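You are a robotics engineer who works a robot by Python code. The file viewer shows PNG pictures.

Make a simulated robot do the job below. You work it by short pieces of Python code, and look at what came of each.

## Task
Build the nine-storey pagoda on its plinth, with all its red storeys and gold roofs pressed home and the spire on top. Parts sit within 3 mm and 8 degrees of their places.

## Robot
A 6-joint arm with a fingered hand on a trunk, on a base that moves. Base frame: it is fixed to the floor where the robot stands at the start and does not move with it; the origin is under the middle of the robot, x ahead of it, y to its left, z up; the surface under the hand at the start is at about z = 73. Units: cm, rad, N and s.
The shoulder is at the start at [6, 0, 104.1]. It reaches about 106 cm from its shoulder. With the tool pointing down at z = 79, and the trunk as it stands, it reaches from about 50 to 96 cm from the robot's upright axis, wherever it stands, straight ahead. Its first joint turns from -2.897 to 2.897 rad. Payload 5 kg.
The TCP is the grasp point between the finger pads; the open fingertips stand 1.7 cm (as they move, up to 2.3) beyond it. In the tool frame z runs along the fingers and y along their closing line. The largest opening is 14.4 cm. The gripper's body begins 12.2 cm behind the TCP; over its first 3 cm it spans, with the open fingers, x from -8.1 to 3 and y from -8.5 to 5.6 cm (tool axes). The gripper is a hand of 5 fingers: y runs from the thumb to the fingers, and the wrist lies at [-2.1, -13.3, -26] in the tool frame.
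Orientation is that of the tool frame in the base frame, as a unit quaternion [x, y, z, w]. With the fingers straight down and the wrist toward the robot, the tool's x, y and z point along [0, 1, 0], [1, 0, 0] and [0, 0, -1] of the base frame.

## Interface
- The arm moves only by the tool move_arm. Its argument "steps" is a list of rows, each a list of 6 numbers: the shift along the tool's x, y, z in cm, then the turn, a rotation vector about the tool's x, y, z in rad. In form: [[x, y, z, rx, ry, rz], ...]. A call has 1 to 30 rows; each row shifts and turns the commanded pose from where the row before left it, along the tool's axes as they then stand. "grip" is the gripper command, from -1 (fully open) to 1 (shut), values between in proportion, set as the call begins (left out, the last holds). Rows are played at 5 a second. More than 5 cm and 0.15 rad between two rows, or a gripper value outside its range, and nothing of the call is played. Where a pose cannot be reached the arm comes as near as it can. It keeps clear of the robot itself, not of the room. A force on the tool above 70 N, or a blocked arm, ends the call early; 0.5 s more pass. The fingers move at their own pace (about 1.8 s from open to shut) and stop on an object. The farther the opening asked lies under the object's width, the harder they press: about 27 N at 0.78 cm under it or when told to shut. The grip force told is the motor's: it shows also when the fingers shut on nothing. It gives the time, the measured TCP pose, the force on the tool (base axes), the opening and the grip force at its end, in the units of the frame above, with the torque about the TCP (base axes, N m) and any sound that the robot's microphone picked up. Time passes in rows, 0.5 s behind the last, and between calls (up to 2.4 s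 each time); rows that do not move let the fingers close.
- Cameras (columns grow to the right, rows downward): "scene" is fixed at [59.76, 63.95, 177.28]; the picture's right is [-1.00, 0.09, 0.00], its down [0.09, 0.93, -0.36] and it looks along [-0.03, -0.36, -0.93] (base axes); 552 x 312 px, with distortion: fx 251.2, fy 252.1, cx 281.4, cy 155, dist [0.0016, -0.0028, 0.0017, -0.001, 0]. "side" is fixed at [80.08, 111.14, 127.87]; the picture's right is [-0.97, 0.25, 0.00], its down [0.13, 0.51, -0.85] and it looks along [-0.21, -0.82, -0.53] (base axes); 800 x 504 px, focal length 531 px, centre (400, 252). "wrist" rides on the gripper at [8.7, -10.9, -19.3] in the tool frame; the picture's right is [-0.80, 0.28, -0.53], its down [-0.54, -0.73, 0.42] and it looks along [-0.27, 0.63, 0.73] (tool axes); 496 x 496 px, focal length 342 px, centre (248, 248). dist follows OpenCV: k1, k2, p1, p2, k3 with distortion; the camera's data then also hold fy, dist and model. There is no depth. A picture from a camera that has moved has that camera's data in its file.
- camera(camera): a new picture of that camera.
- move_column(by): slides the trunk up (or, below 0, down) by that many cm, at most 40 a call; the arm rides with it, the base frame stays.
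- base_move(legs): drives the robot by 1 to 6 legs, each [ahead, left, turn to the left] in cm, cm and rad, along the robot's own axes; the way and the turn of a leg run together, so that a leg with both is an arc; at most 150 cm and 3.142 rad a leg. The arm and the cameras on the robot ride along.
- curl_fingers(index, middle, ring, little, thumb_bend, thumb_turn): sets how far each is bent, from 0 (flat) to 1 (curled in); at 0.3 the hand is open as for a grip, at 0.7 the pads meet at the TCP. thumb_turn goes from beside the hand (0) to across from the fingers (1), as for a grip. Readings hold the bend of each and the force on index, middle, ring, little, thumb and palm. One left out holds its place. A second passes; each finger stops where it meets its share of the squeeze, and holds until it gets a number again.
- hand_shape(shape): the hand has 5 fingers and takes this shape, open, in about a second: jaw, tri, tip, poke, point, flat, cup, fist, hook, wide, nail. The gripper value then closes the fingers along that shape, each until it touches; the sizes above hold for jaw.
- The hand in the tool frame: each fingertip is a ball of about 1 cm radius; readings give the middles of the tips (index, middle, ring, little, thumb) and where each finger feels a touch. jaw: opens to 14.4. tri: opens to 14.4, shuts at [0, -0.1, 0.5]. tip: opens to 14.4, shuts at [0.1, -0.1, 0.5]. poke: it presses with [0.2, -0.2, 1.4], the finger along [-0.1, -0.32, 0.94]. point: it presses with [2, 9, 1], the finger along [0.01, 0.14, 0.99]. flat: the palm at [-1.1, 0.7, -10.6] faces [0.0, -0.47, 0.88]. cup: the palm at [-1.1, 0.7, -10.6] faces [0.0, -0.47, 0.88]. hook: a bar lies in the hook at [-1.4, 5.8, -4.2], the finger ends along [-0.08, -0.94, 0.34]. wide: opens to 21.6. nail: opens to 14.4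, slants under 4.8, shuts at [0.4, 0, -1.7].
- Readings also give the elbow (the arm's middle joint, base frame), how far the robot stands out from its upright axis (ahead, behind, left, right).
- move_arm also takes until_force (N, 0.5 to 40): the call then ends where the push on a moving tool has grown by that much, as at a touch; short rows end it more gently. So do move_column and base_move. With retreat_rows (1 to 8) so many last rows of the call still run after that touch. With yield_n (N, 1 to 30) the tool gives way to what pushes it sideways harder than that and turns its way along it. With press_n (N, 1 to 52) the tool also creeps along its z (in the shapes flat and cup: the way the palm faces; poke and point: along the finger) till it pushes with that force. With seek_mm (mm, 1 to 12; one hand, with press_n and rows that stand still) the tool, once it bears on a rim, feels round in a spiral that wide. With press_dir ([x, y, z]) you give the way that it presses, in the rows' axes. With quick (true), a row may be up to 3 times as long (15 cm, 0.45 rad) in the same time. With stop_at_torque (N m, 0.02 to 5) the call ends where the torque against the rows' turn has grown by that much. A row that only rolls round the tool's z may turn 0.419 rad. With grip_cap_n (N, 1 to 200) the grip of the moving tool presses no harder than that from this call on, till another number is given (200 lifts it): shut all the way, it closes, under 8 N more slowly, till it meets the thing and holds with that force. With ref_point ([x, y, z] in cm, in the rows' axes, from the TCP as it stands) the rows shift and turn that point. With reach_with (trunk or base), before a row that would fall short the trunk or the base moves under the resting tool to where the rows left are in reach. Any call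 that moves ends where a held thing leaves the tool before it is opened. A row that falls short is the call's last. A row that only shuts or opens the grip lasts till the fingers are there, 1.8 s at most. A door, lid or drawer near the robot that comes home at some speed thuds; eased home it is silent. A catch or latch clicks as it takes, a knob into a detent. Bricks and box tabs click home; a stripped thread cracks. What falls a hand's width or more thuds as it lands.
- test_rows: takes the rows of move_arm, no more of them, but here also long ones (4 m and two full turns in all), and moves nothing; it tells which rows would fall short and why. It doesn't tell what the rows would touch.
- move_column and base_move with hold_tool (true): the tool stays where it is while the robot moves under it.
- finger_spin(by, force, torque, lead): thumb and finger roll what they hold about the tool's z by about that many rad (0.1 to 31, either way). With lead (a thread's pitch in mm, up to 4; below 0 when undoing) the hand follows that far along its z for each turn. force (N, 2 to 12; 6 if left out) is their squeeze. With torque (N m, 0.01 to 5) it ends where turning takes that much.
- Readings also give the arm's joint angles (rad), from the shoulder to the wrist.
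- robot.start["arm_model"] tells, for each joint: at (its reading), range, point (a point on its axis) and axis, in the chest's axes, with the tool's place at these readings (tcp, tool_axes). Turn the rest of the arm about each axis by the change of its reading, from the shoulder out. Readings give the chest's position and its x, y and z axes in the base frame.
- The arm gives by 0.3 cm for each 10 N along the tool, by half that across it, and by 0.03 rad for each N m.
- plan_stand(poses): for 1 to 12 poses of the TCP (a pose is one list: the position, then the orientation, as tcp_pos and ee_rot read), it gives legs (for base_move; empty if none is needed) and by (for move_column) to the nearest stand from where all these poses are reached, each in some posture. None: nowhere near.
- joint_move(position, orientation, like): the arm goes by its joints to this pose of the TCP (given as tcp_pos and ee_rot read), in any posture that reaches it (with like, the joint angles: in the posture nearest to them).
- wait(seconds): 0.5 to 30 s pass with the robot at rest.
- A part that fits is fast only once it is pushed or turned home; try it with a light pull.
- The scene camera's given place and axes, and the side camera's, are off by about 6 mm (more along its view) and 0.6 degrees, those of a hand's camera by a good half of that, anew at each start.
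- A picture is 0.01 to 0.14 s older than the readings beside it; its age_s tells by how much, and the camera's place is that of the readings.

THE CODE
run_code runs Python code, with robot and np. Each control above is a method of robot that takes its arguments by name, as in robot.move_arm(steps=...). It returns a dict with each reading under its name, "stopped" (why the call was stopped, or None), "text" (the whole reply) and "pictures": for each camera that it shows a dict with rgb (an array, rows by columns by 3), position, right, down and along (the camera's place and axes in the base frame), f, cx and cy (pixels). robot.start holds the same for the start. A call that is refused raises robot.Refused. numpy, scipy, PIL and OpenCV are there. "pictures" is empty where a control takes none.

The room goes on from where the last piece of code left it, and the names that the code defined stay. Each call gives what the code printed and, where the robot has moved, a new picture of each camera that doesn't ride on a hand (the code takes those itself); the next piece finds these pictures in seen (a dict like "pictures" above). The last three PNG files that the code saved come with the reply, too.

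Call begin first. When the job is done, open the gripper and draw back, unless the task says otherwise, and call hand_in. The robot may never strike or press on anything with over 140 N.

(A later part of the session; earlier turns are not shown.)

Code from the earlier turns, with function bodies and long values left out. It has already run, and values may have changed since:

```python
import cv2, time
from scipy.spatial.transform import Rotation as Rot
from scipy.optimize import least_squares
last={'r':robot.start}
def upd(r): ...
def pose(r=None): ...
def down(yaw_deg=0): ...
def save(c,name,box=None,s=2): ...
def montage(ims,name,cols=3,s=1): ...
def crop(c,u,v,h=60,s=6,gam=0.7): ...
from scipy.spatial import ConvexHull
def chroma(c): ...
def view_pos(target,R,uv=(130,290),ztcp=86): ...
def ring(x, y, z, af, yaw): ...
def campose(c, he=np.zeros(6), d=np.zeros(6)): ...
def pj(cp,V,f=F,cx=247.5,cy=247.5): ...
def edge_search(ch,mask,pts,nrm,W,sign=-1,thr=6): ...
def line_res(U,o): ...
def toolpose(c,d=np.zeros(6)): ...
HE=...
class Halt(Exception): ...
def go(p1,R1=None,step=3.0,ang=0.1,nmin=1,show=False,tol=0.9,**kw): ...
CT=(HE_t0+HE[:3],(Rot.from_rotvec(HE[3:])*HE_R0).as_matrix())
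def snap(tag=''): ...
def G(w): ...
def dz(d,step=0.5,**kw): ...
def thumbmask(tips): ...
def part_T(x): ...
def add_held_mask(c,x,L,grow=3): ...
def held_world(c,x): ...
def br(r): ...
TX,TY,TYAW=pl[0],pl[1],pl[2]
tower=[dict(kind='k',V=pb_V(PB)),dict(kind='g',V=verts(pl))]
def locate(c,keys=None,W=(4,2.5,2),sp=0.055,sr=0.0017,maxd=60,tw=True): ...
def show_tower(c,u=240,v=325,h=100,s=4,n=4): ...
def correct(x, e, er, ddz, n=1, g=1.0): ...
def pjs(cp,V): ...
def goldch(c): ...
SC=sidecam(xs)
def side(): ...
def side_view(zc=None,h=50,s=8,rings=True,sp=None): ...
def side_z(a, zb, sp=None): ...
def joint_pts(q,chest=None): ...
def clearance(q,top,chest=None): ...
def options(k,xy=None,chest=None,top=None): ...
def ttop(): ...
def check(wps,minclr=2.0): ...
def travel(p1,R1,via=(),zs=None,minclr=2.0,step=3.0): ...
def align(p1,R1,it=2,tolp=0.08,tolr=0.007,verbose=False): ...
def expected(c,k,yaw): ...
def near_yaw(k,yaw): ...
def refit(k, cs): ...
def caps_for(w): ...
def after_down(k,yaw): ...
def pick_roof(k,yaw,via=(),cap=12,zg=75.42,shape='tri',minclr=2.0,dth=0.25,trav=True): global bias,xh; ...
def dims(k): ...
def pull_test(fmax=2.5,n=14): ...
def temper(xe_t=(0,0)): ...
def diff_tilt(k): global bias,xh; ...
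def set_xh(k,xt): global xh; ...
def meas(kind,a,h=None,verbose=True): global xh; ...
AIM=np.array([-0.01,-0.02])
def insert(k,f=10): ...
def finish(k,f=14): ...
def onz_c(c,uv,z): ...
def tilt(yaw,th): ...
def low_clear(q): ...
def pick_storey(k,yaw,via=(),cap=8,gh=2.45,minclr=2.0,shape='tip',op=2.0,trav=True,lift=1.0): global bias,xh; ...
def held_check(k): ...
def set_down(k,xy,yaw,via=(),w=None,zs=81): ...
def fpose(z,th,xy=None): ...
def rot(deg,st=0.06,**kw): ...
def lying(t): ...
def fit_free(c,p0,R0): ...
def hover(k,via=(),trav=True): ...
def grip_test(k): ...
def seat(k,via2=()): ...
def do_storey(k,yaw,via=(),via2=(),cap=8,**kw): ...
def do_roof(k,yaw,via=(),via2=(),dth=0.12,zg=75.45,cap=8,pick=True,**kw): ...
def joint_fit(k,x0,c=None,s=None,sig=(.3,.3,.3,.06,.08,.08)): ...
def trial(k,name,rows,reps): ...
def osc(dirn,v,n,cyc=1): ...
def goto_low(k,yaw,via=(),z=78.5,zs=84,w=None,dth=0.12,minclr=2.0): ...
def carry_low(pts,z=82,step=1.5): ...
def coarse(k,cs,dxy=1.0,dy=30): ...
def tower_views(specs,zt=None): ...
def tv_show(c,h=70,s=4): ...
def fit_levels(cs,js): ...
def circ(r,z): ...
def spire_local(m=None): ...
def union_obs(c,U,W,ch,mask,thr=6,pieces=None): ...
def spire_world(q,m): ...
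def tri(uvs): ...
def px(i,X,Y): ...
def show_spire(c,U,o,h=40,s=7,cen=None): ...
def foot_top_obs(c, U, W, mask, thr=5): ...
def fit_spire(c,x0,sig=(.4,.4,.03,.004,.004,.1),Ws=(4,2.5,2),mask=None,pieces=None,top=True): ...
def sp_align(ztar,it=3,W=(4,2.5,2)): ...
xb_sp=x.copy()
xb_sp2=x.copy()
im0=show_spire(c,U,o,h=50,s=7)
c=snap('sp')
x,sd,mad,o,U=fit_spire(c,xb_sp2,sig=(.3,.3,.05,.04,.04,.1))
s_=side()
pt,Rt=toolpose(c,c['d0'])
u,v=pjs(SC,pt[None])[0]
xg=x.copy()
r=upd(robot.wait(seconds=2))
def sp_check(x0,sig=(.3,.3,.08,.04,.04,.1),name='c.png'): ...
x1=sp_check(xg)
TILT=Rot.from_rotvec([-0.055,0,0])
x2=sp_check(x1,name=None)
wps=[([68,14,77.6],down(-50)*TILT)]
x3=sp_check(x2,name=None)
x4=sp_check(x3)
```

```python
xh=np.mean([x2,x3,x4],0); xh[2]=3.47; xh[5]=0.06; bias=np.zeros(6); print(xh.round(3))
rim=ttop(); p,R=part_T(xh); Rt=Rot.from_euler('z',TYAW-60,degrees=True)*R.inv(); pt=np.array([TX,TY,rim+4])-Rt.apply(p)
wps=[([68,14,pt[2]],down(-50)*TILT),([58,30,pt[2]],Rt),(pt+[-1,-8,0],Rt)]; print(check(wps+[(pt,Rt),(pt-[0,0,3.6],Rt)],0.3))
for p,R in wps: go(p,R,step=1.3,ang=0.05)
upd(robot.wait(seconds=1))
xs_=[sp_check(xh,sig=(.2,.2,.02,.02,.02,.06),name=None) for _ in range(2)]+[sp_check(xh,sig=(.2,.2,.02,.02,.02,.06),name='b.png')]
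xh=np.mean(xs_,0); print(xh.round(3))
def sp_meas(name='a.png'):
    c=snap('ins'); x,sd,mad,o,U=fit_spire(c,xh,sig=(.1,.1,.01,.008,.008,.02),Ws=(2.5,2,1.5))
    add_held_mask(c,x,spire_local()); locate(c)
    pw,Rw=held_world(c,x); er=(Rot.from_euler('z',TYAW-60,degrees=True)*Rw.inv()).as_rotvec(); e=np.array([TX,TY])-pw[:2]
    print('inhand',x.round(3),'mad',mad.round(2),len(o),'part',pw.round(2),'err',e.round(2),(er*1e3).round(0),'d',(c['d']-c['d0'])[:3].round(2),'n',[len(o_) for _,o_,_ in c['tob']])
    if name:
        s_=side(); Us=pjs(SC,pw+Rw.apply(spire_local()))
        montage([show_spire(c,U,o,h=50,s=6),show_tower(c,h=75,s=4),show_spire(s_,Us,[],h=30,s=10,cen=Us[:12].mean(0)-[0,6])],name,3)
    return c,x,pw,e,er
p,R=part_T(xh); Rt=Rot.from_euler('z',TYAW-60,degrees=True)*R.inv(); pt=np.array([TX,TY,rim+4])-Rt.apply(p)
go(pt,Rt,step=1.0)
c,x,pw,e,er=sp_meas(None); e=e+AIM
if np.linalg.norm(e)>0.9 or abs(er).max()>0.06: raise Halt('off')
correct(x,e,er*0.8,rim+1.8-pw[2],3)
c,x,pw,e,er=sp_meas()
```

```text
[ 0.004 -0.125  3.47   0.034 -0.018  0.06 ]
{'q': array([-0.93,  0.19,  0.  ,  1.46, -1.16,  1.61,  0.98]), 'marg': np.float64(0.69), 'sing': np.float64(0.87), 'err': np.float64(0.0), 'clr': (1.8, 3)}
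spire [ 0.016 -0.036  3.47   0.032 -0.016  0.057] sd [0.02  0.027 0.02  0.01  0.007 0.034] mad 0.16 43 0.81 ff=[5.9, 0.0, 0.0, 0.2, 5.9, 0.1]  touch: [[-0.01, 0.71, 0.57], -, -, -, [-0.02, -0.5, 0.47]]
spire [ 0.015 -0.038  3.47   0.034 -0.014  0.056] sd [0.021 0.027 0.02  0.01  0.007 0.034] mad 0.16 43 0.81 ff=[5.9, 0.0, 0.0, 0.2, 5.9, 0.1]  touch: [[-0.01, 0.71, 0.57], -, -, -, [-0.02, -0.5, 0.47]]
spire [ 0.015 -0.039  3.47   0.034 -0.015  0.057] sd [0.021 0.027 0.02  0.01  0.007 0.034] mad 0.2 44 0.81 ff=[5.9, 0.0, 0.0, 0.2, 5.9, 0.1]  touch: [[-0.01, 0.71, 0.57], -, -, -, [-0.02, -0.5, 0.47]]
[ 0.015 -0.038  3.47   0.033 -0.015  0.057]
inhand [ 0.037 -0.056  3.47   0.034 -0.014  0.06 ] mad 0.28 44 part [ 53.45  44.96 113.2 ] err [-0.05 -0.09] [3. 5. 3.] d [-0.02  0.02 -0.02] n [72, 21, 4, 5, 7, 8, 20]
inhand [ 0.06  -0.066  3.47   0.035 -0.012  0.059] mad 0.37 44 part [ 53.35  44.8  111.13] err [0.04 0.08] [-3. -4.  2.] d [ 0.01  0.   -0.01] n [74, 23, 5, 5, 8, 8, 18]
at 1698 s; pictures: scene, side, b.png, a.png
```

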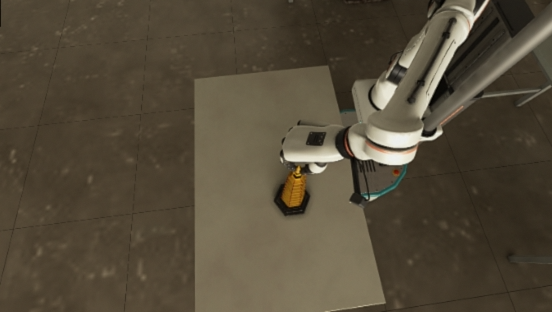

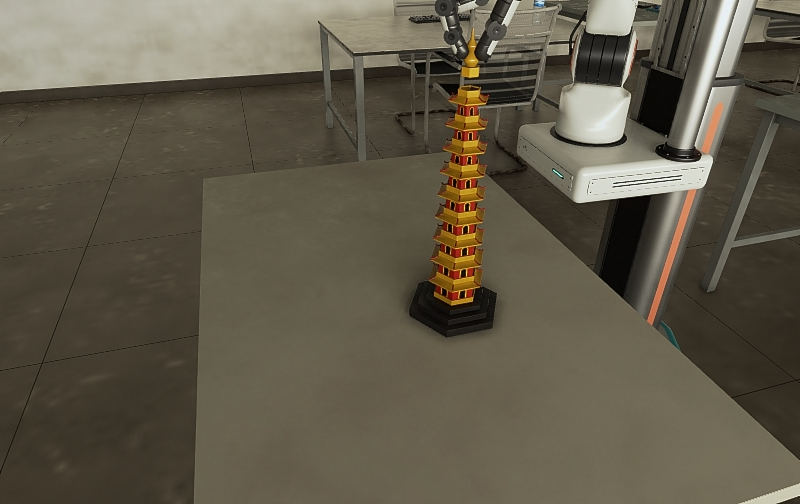

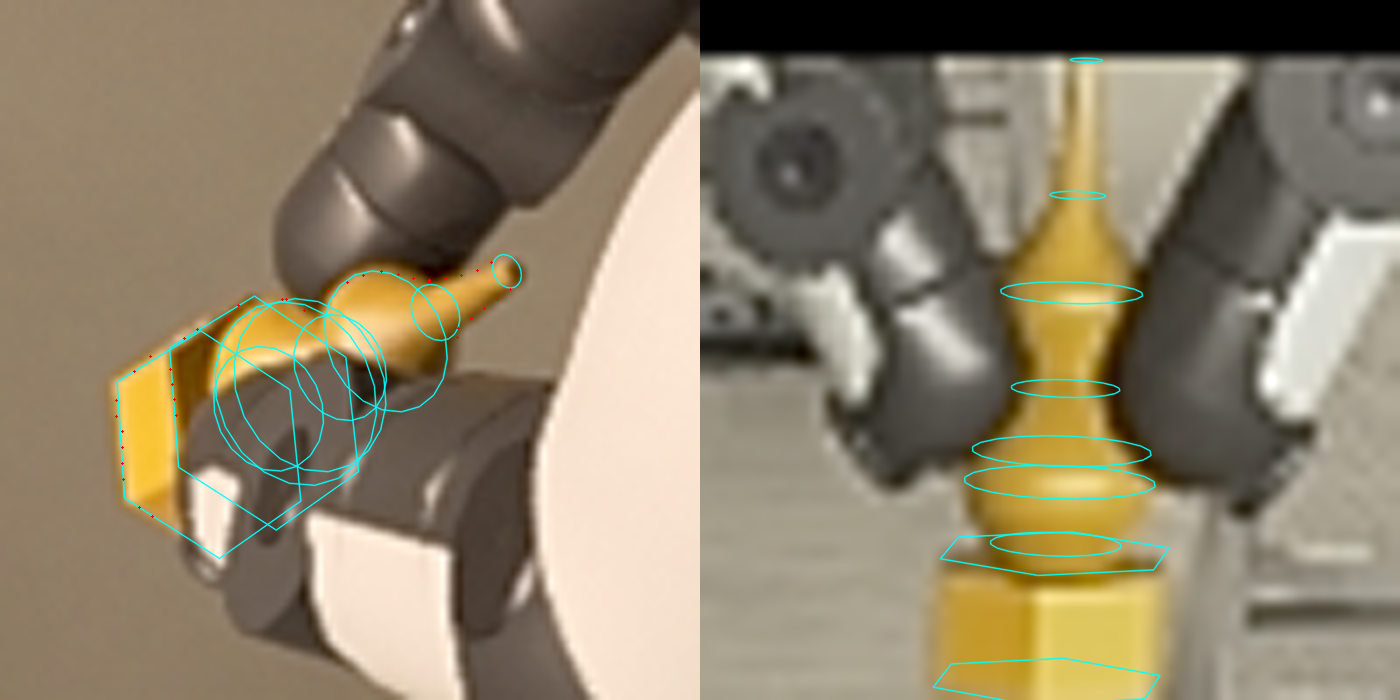

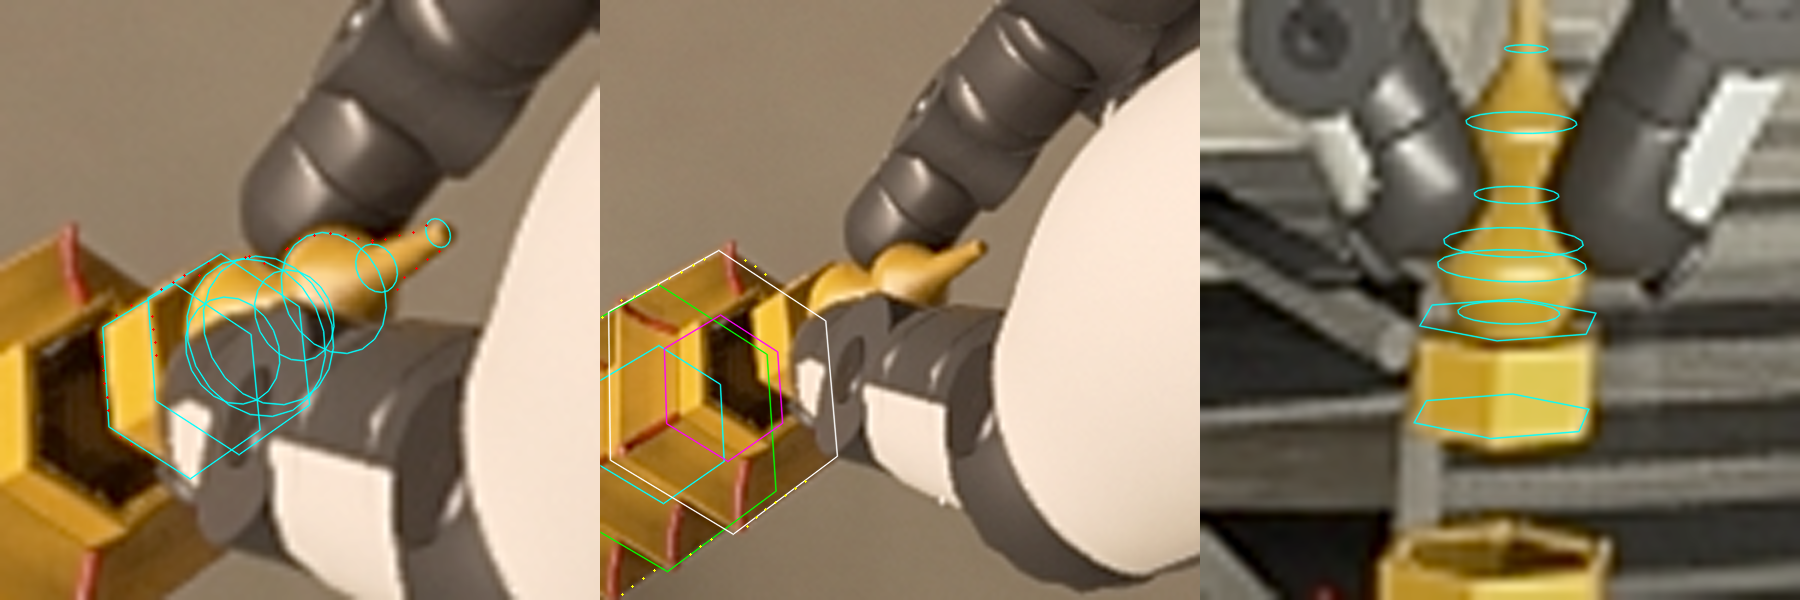

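```python
def side_off(s_,W=2):
    # offset of the side picture against the model, from the top roof's collar walls and eaves
    t=tower[-1]; a=t['af']; zb=t['zb']; V=np.r_[ring(TX,TY,zb+1.3,a+0.2,TYAW),ring(TX,TY,zb+2.05,a+0.2,TYAW)]; U=pjs(SC,V); d=np.zeros(2); ch=goldch(s_)
    for w in (W,1.5):
        Ud=U+d; hv=ConvexHull(Ud).vertices; o=[]
        for a_,b_ in zip(hv,np.roll(hv,-1)):
            if a_<6 and b_<6: continue
            L=np.linalg.norm(Ud[b_]-Ud[a_]); n=max(2,int(L/1.5)); pts=Ud[a_]+(0.25+0.5*(np.arange(n)+.5)/n)[:,None]*(Ud[b_]-Ud[a_]); tt=(Ud[b_]-Ud[a_])/L; nr=np.array([tt[1],-tt[0]])
            if nr@(Ud[a_]-Ud.mean(0))<0: nr=-nr; a_,b_=b_,a_
            E,ok=edge_search(ch,None,pts,np.tile(nr,(n,1)),w,-1,4); o+=[(a_,b_,e_[0],e_[1]) for e_ in E[ok]]
        o=np.array(o); so=least_squares(lambda t_:np.r_[line_res(U+t_[:2],o)+t_[2],t_[2]*1.0],np.r_[d,0],loss='cauchy',f_scale=0.5); d=so.x[:2]
    return d,so.x[2],len(o),U+d
def sp_joint(c,s_,x0,off,sig=(.15,.15,.15,.02,.02,.04)):
    mask=thumbmask(c['tips']); pt,Rt=toolpose(c,c['d']); L=spire_local(); x0=np.array(x0); x=x0.copy(); sg=np.array(sig)
    def V_(x): p,R=part_T(x); return p+R.apply(L)
    for W in (2.5,2,1.5):
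        U=pj(CT,V_(x)); Us=pjs(SC,pt+Rt.apply(V_(x)))+off
        o=np.r_[union_obs(c,U,W,chroma(c),mask).reshape(-1,4),foot_top_obs(c,U,W,mask)]; os_=union_obs(s_,Us,W,goldch(s_),None,thr=4,pieces=[0,1,2,5,6]).reshape(-1,4)
        def res(x):
            V=V_(x); r=np.r_[line_res(pj(CT,V),o),line_res(pjs(SC,pt+Rt.apply(V))+off,os_)*1.3]/0.5
            return np.r_[np.sign(r)*np.sqrt(np.log1p(r**2))*0.8,(x-x0)/sg]
        so=least_squares(res,x,x_scale=sg); x=so.x
    V=V_(x); U=pj(CT,V); Us=pjs(SC,pt+Rt.apply(V))+off
    print('joint',x.round(3),'sd',np.sqrt(np.diag(np.linalg.inv(so.jac.T@so.jac))).round(3),'mad',np.median(abs(line_res(U,o))).round(2),np.median(abs(line_res(Us,os_))).round(2),len(os_))
    return x,U,o,Us,os_
s_=side(); off,gr,n,Uc=side_off(s_); print(off,gr,n)
xj,U,o,Us,os_=sp_joint(c,s_,x,off)
cen=(Us[:12].mean(0)).astype(int); im=show_spire(s_,Us,os_,h=35,s=12,cen=cen)
for P in Uc: cv2.drawMarker(im,tuple(int(round(z)) for z in (P-cen+35+.5)*12),(0,255,0),0,8)
save(im,'a.png',s=1)
pw,Rw=held_world(c,xj); print(pw,(Rot.from_euler('z',TYAW-60,degrees=True)*Rw.inv()).as_rotvec())
```

```text
[ 0.45094378 -1.78158677] 0.3179773124665064 21
joint [ 0.008  0.018  3.689  0.028 -0.012  0.073] sd [0.024 0.024 0.036 0.007 0.007 0.029] mad 0.4 0.35 27
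[ 53.41674677  44.7151503  110.90833823] [0.00005275 0.00189054 0.01572381]
at 1698 s; pictures: a.png
```

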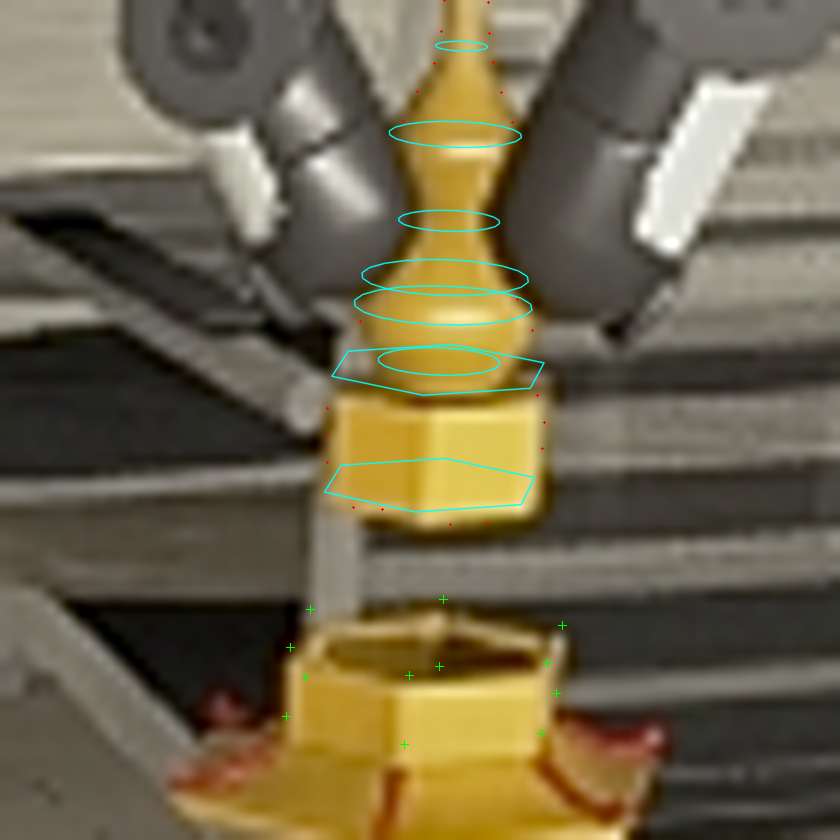

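```python
xh[2]=3.5; xh[:2]+=np.array([-0.45,0.56])*0.03
c,x,pw,e,er=sp_meas(None); e=e+AIM
for i in range(7):
    correct(x,e,er*0.4,0.7+(rim+0.5-pw[2])*(1 if i==0 else 0.5),2,g=0.55); dz(-0.7,0.25); c,x,pw,e,er=sp_meas(); e=e+AIM
    if np.linalg.norm(e)<0.05 and abs(er).max()<0.018: break
print(br(last['r']))
```

```text
inhand [ 0.049 -0.049  3.5    0.035 -0.011  0.059] mad 0.38 44 part [ 53.37  44.78 111.1 ] err [0.03 0.09] [-3. -4.  2.] d [ 0.01  0.   -0.01] n [74, 23, 5, 5, 7, 9, 18]
inhand [ 0.055 -0.054  3.5    0.035 -0.011  0.059] mad 0.37 43 part [ 53.39  44.81 109.99] err [0.01 0.06] [-5. -4.  1.] d [ 0.02  0.01 -0.02] n [75, 23, 4, 5, 6, 8, 9, 15]
p=[ 53.23  44.72 113.58] F=[0.4, -0.3, 0.0] T=[0.04, -0.02, 0.02] w=0.81 ff=[5.9, 0.0, 0.0, 0.0, 5.9, 0.1]  touch: [[0.03, 0.74, 0.63], -, -, -, [0.01, -0.51, 0.52]]
at 1699 s; pictures: scene, side, a.png
```

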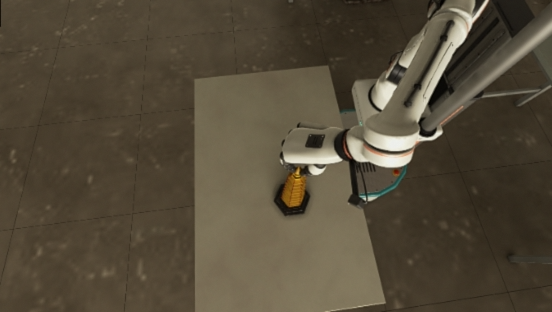

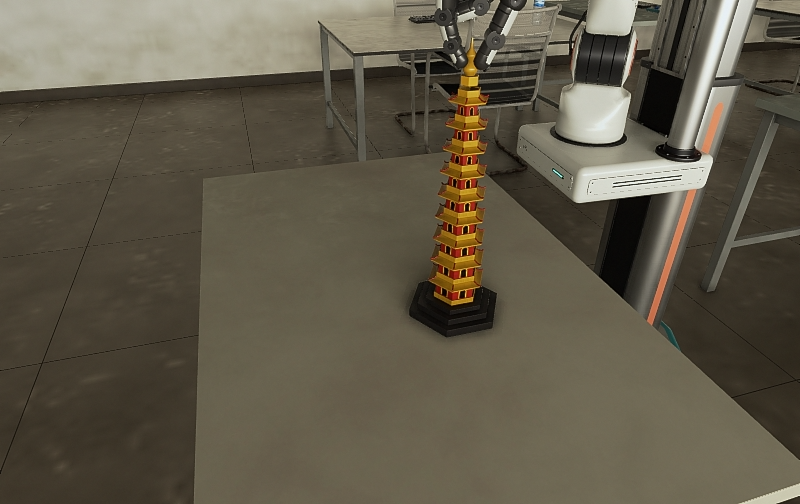

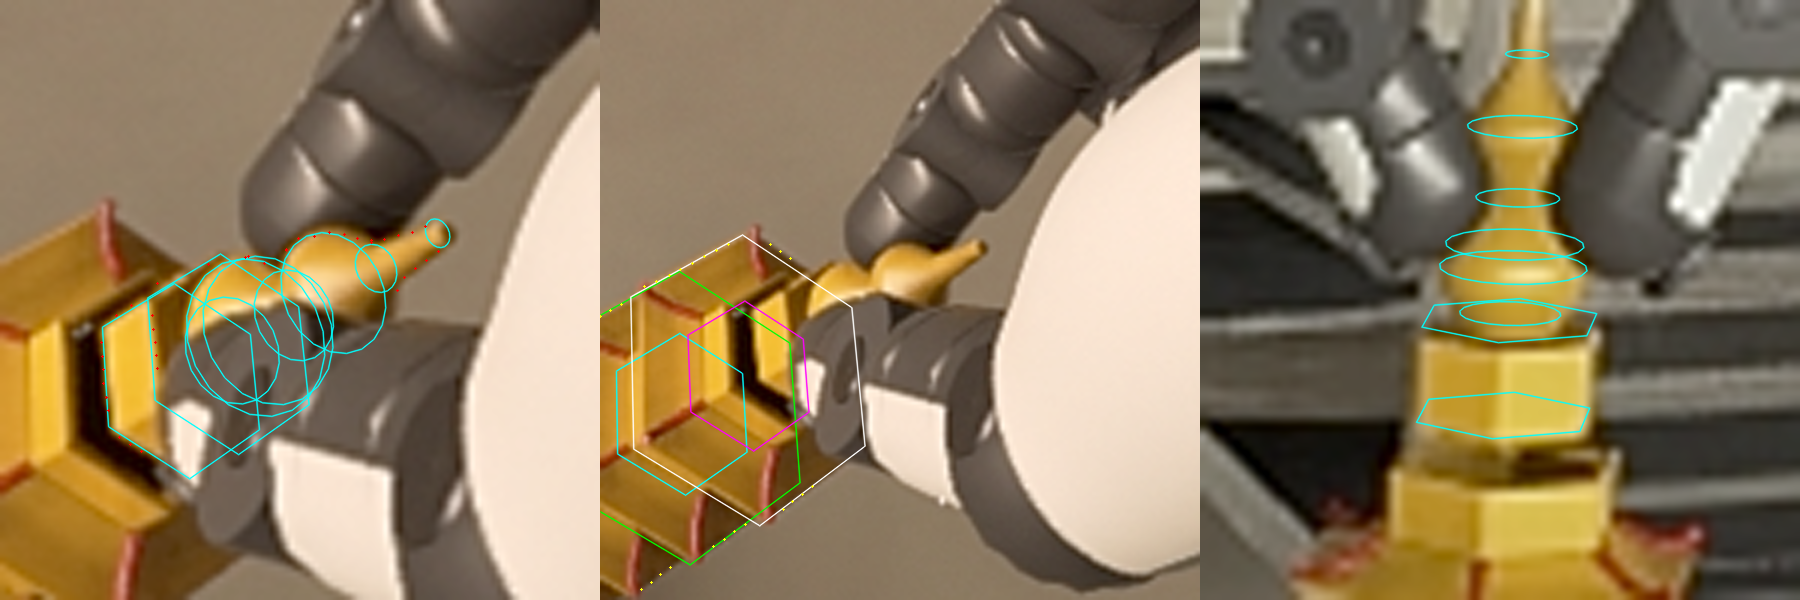

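```python
zoff=(pose()[0][2]-pw[2]+x[2])/2
r=dz(-(pw[2]-rim+0.84+0.3),0.08,until_force=2.5); print('touch',br(r)); snapd='snap' in r['text']
print('base z',pose()[0][2]-zoff,'rim',rim)
s_=side(); c=snap('ins'); u,v=pjs(SC,np.array([[TX,TY,rim+1]]))[0]
montage([crop(c,240,320,50,6),crop(s_,u,v,30,10)],'a.png',2)
```

```text
touch p=[ 53.32  44.84 112.1 ] F=[0.1, -0.5, 0.2] T=[0.0, -0.02, 0.02] w=0.93 ff=[6.3, 0.0, 0.0, 0.1, 6.3, 0.0] STOP:stopped in row 21: the force on the tool changed by as much  touch: [[-0.02, 0.83, 0.69], -, -, -, [-0.03, -0.4, 0.43]] | heard: snap
base z 108.55390732924785 rim 109.32294628514468
at 1704 s; pictures: scene, side, a.png
```

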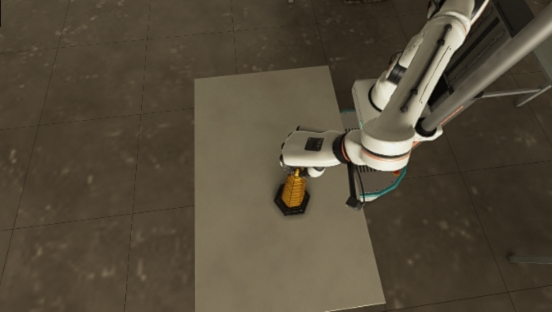

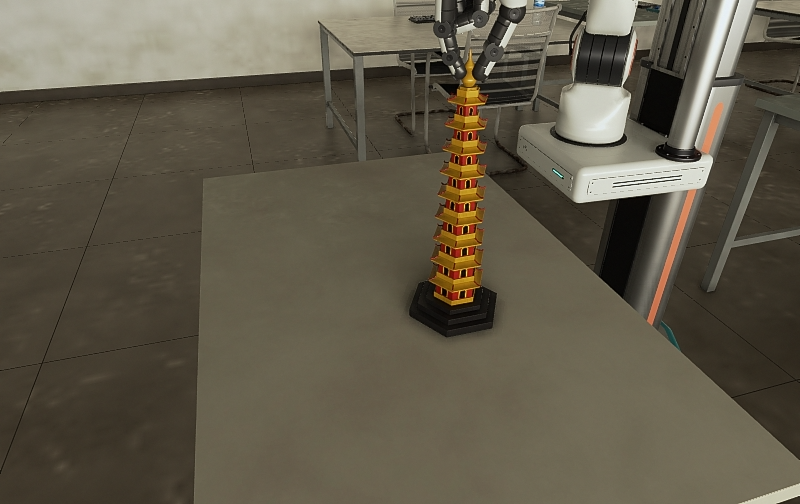

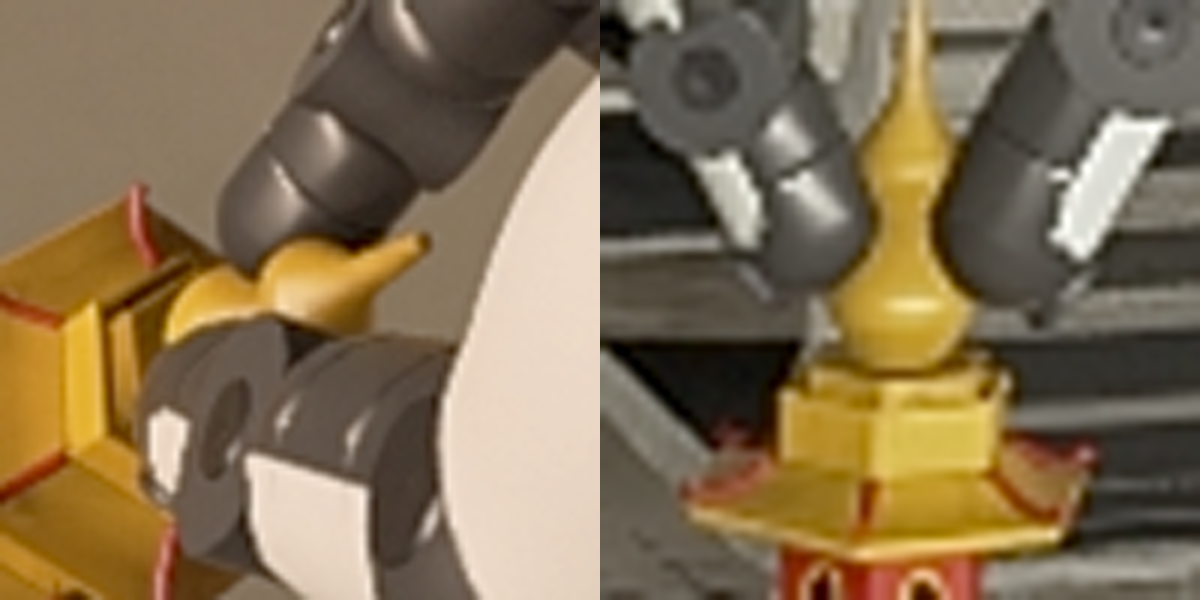

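```python
r=upd(robot.move_arm(steps=[[0]*6]*10,press_n=7,yield_n=2)); print('press',br(r)); print('base z',pose()[0][2]-zoff)
if not pull_test(2.0): raise Halt('pull')
r=upd(robot.move_arm(steps=[[0]*6],grip=G(5.5))); print('rel',br(r))
dz(1.5,0.5); dz(7.5,1.5); print(br(last['r']))
s_=side(); c=snap('fin'); u,v=pjs(SC,np.array([[TX,TY,rim+1]]))[0]
montage([crop(c,200,345,75,4),crop(s_,u,v,37,8)],'a.png',2)
```

```text
press p=[ 53.29  44.9  112.04] F=[0.09, 0.1, 6.29] T=[-0.01, 0.01, -0.01] w=0.89 ff=[7.0, 0.1, 0.0, 0.1, 6.7, 0.1]  touch: [[-0.01, 0.79, 0.88], -, -, -, [-0.05, -0.4, 0.55]]
base z 108.49390732924786
pull [(0.03, 3.8), (0.05, 2.6), (-0.01, 0.9), (0.11, -1.8), (0.13, -4.1)] HELD
rel p=[ 53.33  44.73 112.18] F=[-0.07, 0.08, -0.58] T=[-0.01, 0.02, -0.01] w=5.65 ff=[0.1, 0.1, 0.1, 0.0, 0.0, 0.0]  
p=[ 53.31  44.79 121.09] F=[0.9, 0.0, 0.2] T=[0.01, 0.0, -0.01] w=5.65 ff=[0.1, 0.0, 0.0, 0.0, 0.0, 0.0]
at 1715 s; pictures: scene, side, a.png
```

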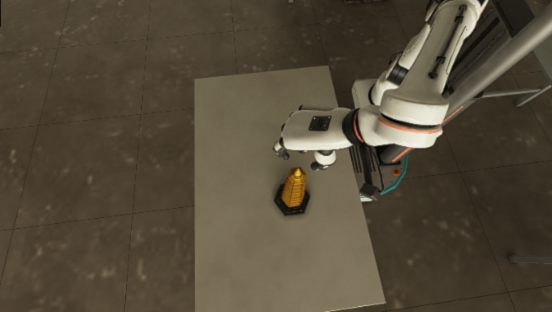

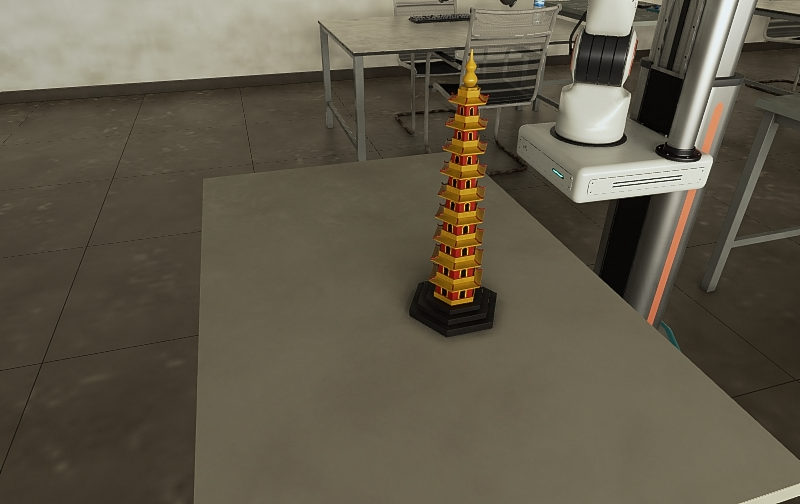

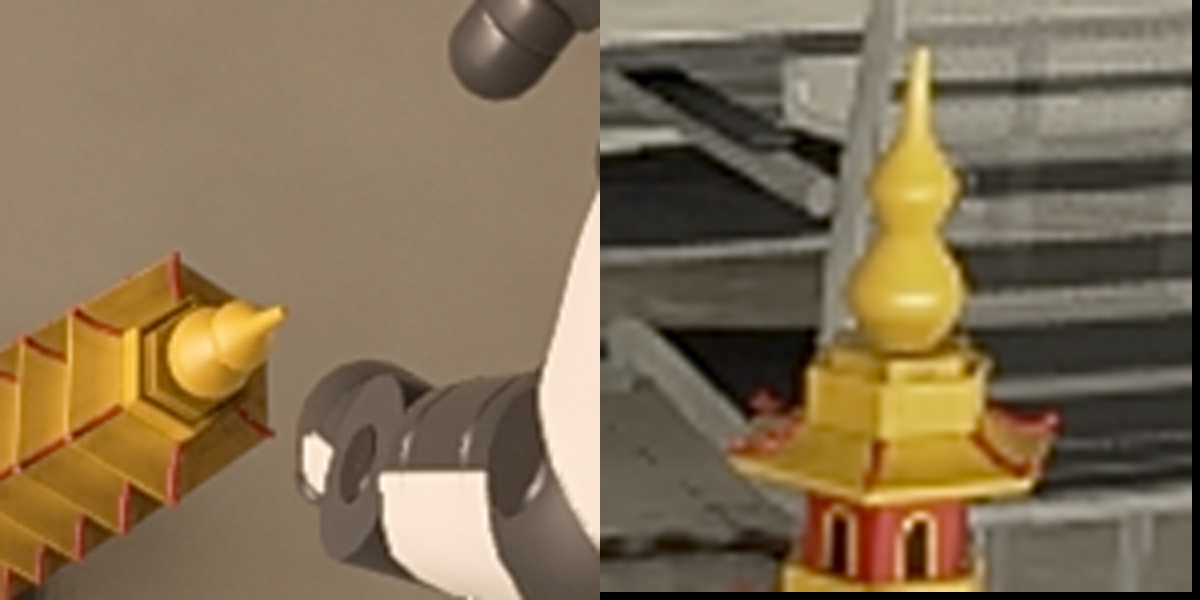

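```python
tower.append(dict(kind='g',V=np.r_[ring(TX,TY,109.3,2.2,TYAW),ring(TX,TY,114.3,0.3,TYAW)],top=114.3)); print(ttop()); top_entry=tower.pop()
FV=[]
for yw,uv,z in [(-27,(170,260),121),(-50,(170,260),121),(0,(170,260),121),(-15,(150,150),121)]:
    p=view_pos([TX,TY,111],down(yw),uv,z)
    tower.append(top_entry)
    try: s=check([(p,down(yw))],3)
    except Halt as e: print('skip',yw,str(e)[:120]); continue
    finally: tower.pop()
    go(p,down(yw),step=2); c=snap('fv'); FV.append(c)
    m0=c['mask']; U=pj(campose(c,HE,c['d0']),top_entry['V']); m=np.zeros((496,496),np.uint8); cv2.fillConvexPoly(m,U[ConvexHull(U).vertices].round().astype(np.int32),1)
    c['mask']=m0|(cv2.dilate(m,np.ones((11,11),np.uint8))>0); locate(c); c['mask']=m0
tower.append(top_entry)
wps=[([52,18,121],down(-35)),([55,2,112],down(-50))]
try:
    print(check(wps,3))
    for p,R in wps: go(p,R,step=2.5)
finally: tower.pop()
r=upd(robot.move_arm(steps=[[0]*6],grip=-1)); r=upd(robot.wait(seconds=3)); print(br(r))
# spire pose in the tower, by its upper parts
cps_=[campose(c,HE,c['d']) for c in FV]; t=np.array([TX,TY,108.5,0,0.])
def SW(t): return t[:3]+(Rot.from_rotvec([t[3],t[4],0])*Rot.from_euler('z',TYAW,degrees=True)).apply(spire_local())
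ims=[show_spire(c,pj(cp,SW(t)),[],h=45,s=6) for c,cp in zip(FV,cps_)]; montage(ims,'a.png',2)
fit_levels(FV,range(13,len(tower),2))
s_=side(); im=s_['rgb'][40:345,395:515]; save(cv2.resize((255*(im/255.)**0.75).astype(np.uint8),None,fx=4,fy=4,interpolation=cv2.INTER_CUBIC),'b.png',s=1)
```

```text
114.3
{'q': array([-0.11, -0.23,  0.  ,  1.93, -0.96,  1.31,  0.79]), 'marg': np.float64(0.63), 'sing': np.float64(1.31), 'err': np.float64(0.0), 'clr': (15.4, 0)}
p=[ 54.84   2.17 112.05] F=[0.06, -0.09, 0.15] T=[0.05, -0.01, 0.0] w=13.12 ff=[0.0, 0.0, 0.0, 0.0, 0.0, 0.0]  
13 g 97.25875209444361 [-0.01 -0.    0.03] sd [0.03 0.03 0.15] 20 0.17
15 g 100.70256017434299 [ 0.01 -0.02  0.02] sd [0.03 0.02 0.12] 24 0.16
17 g 104.0428746765368 [ 0.01 -0.02 -0.02] sd [0.03 0.02 0.11] 26 0.23
19 g 107.27294628514468 [-0.   -0.02  0.13] sd [0.02 0.01 0.04] 75 0.3
at 1739 s; pictures: scene, side, a.png, b.png
```

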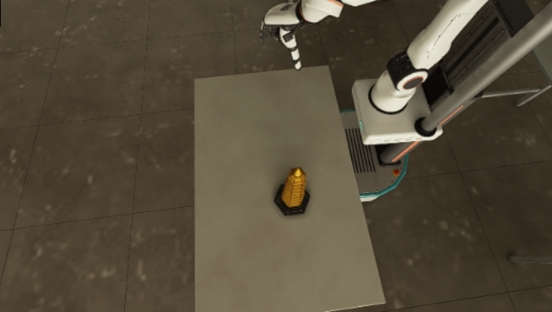

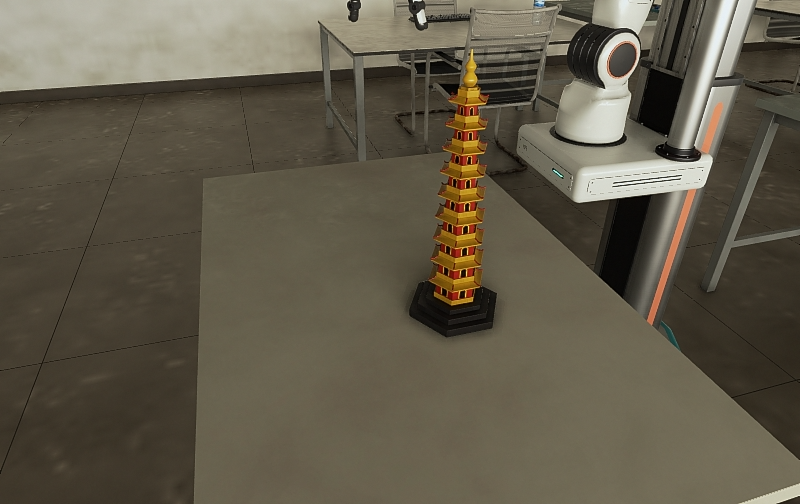

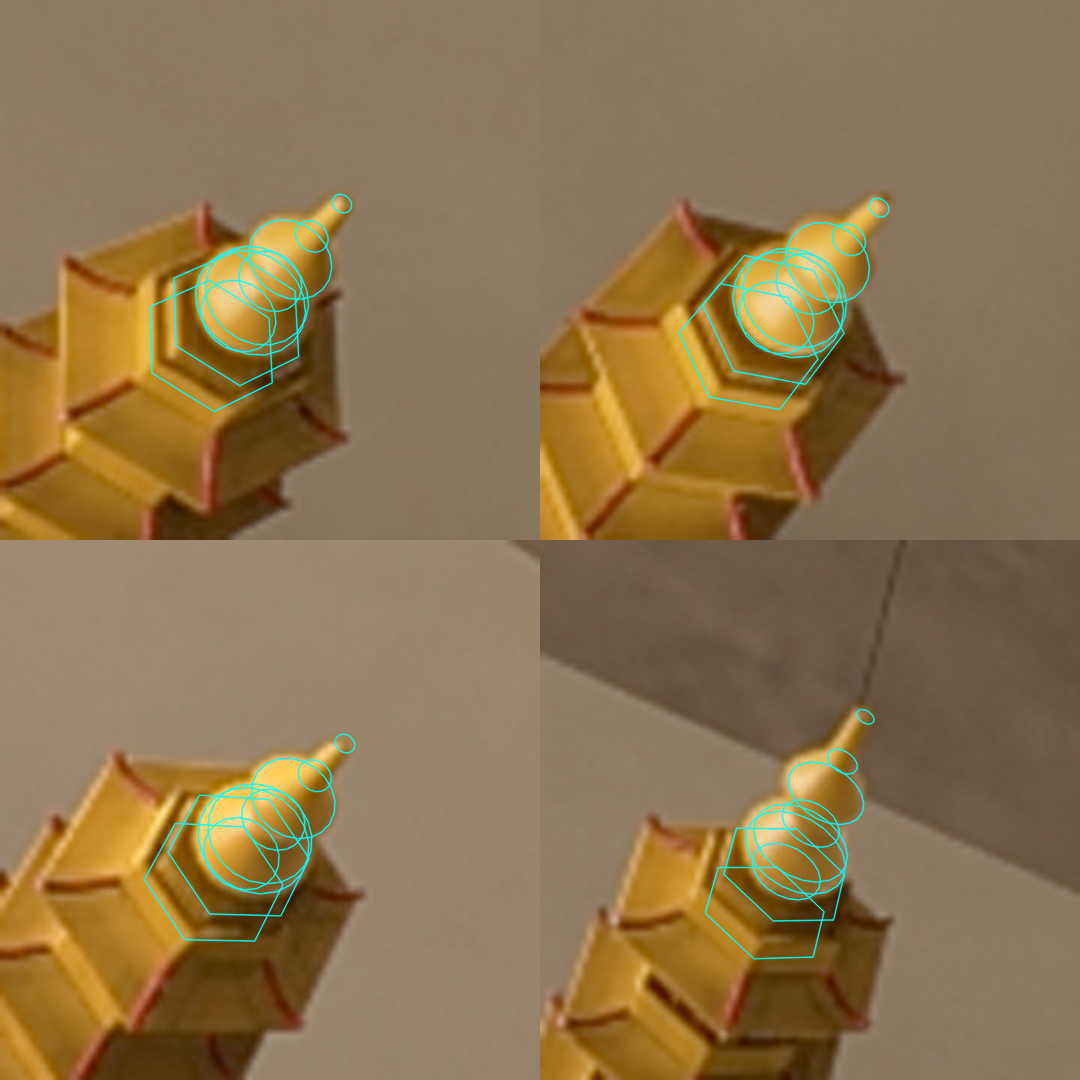

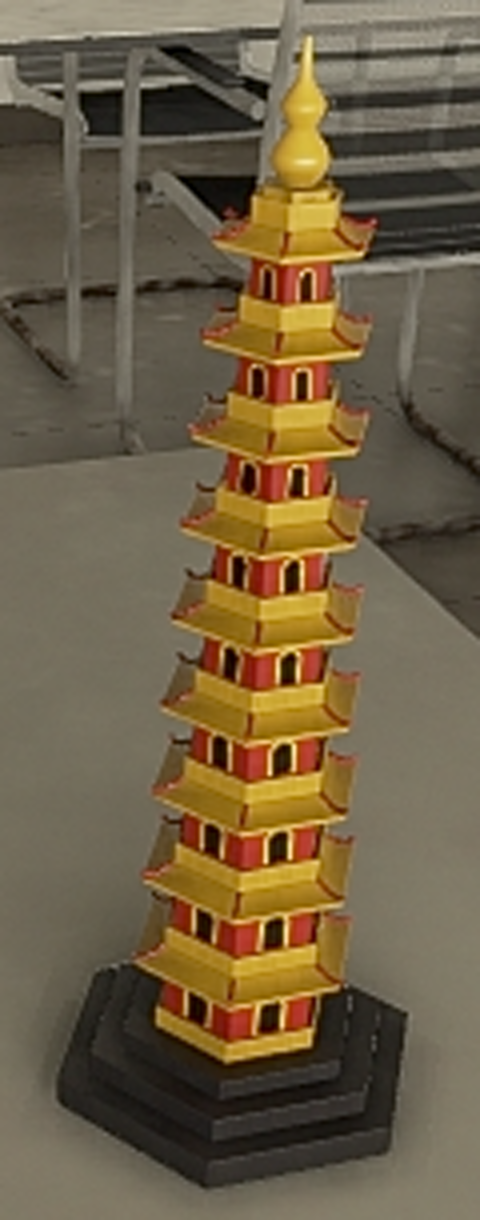

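Request:
hand_in()

```text
Handed in.
```

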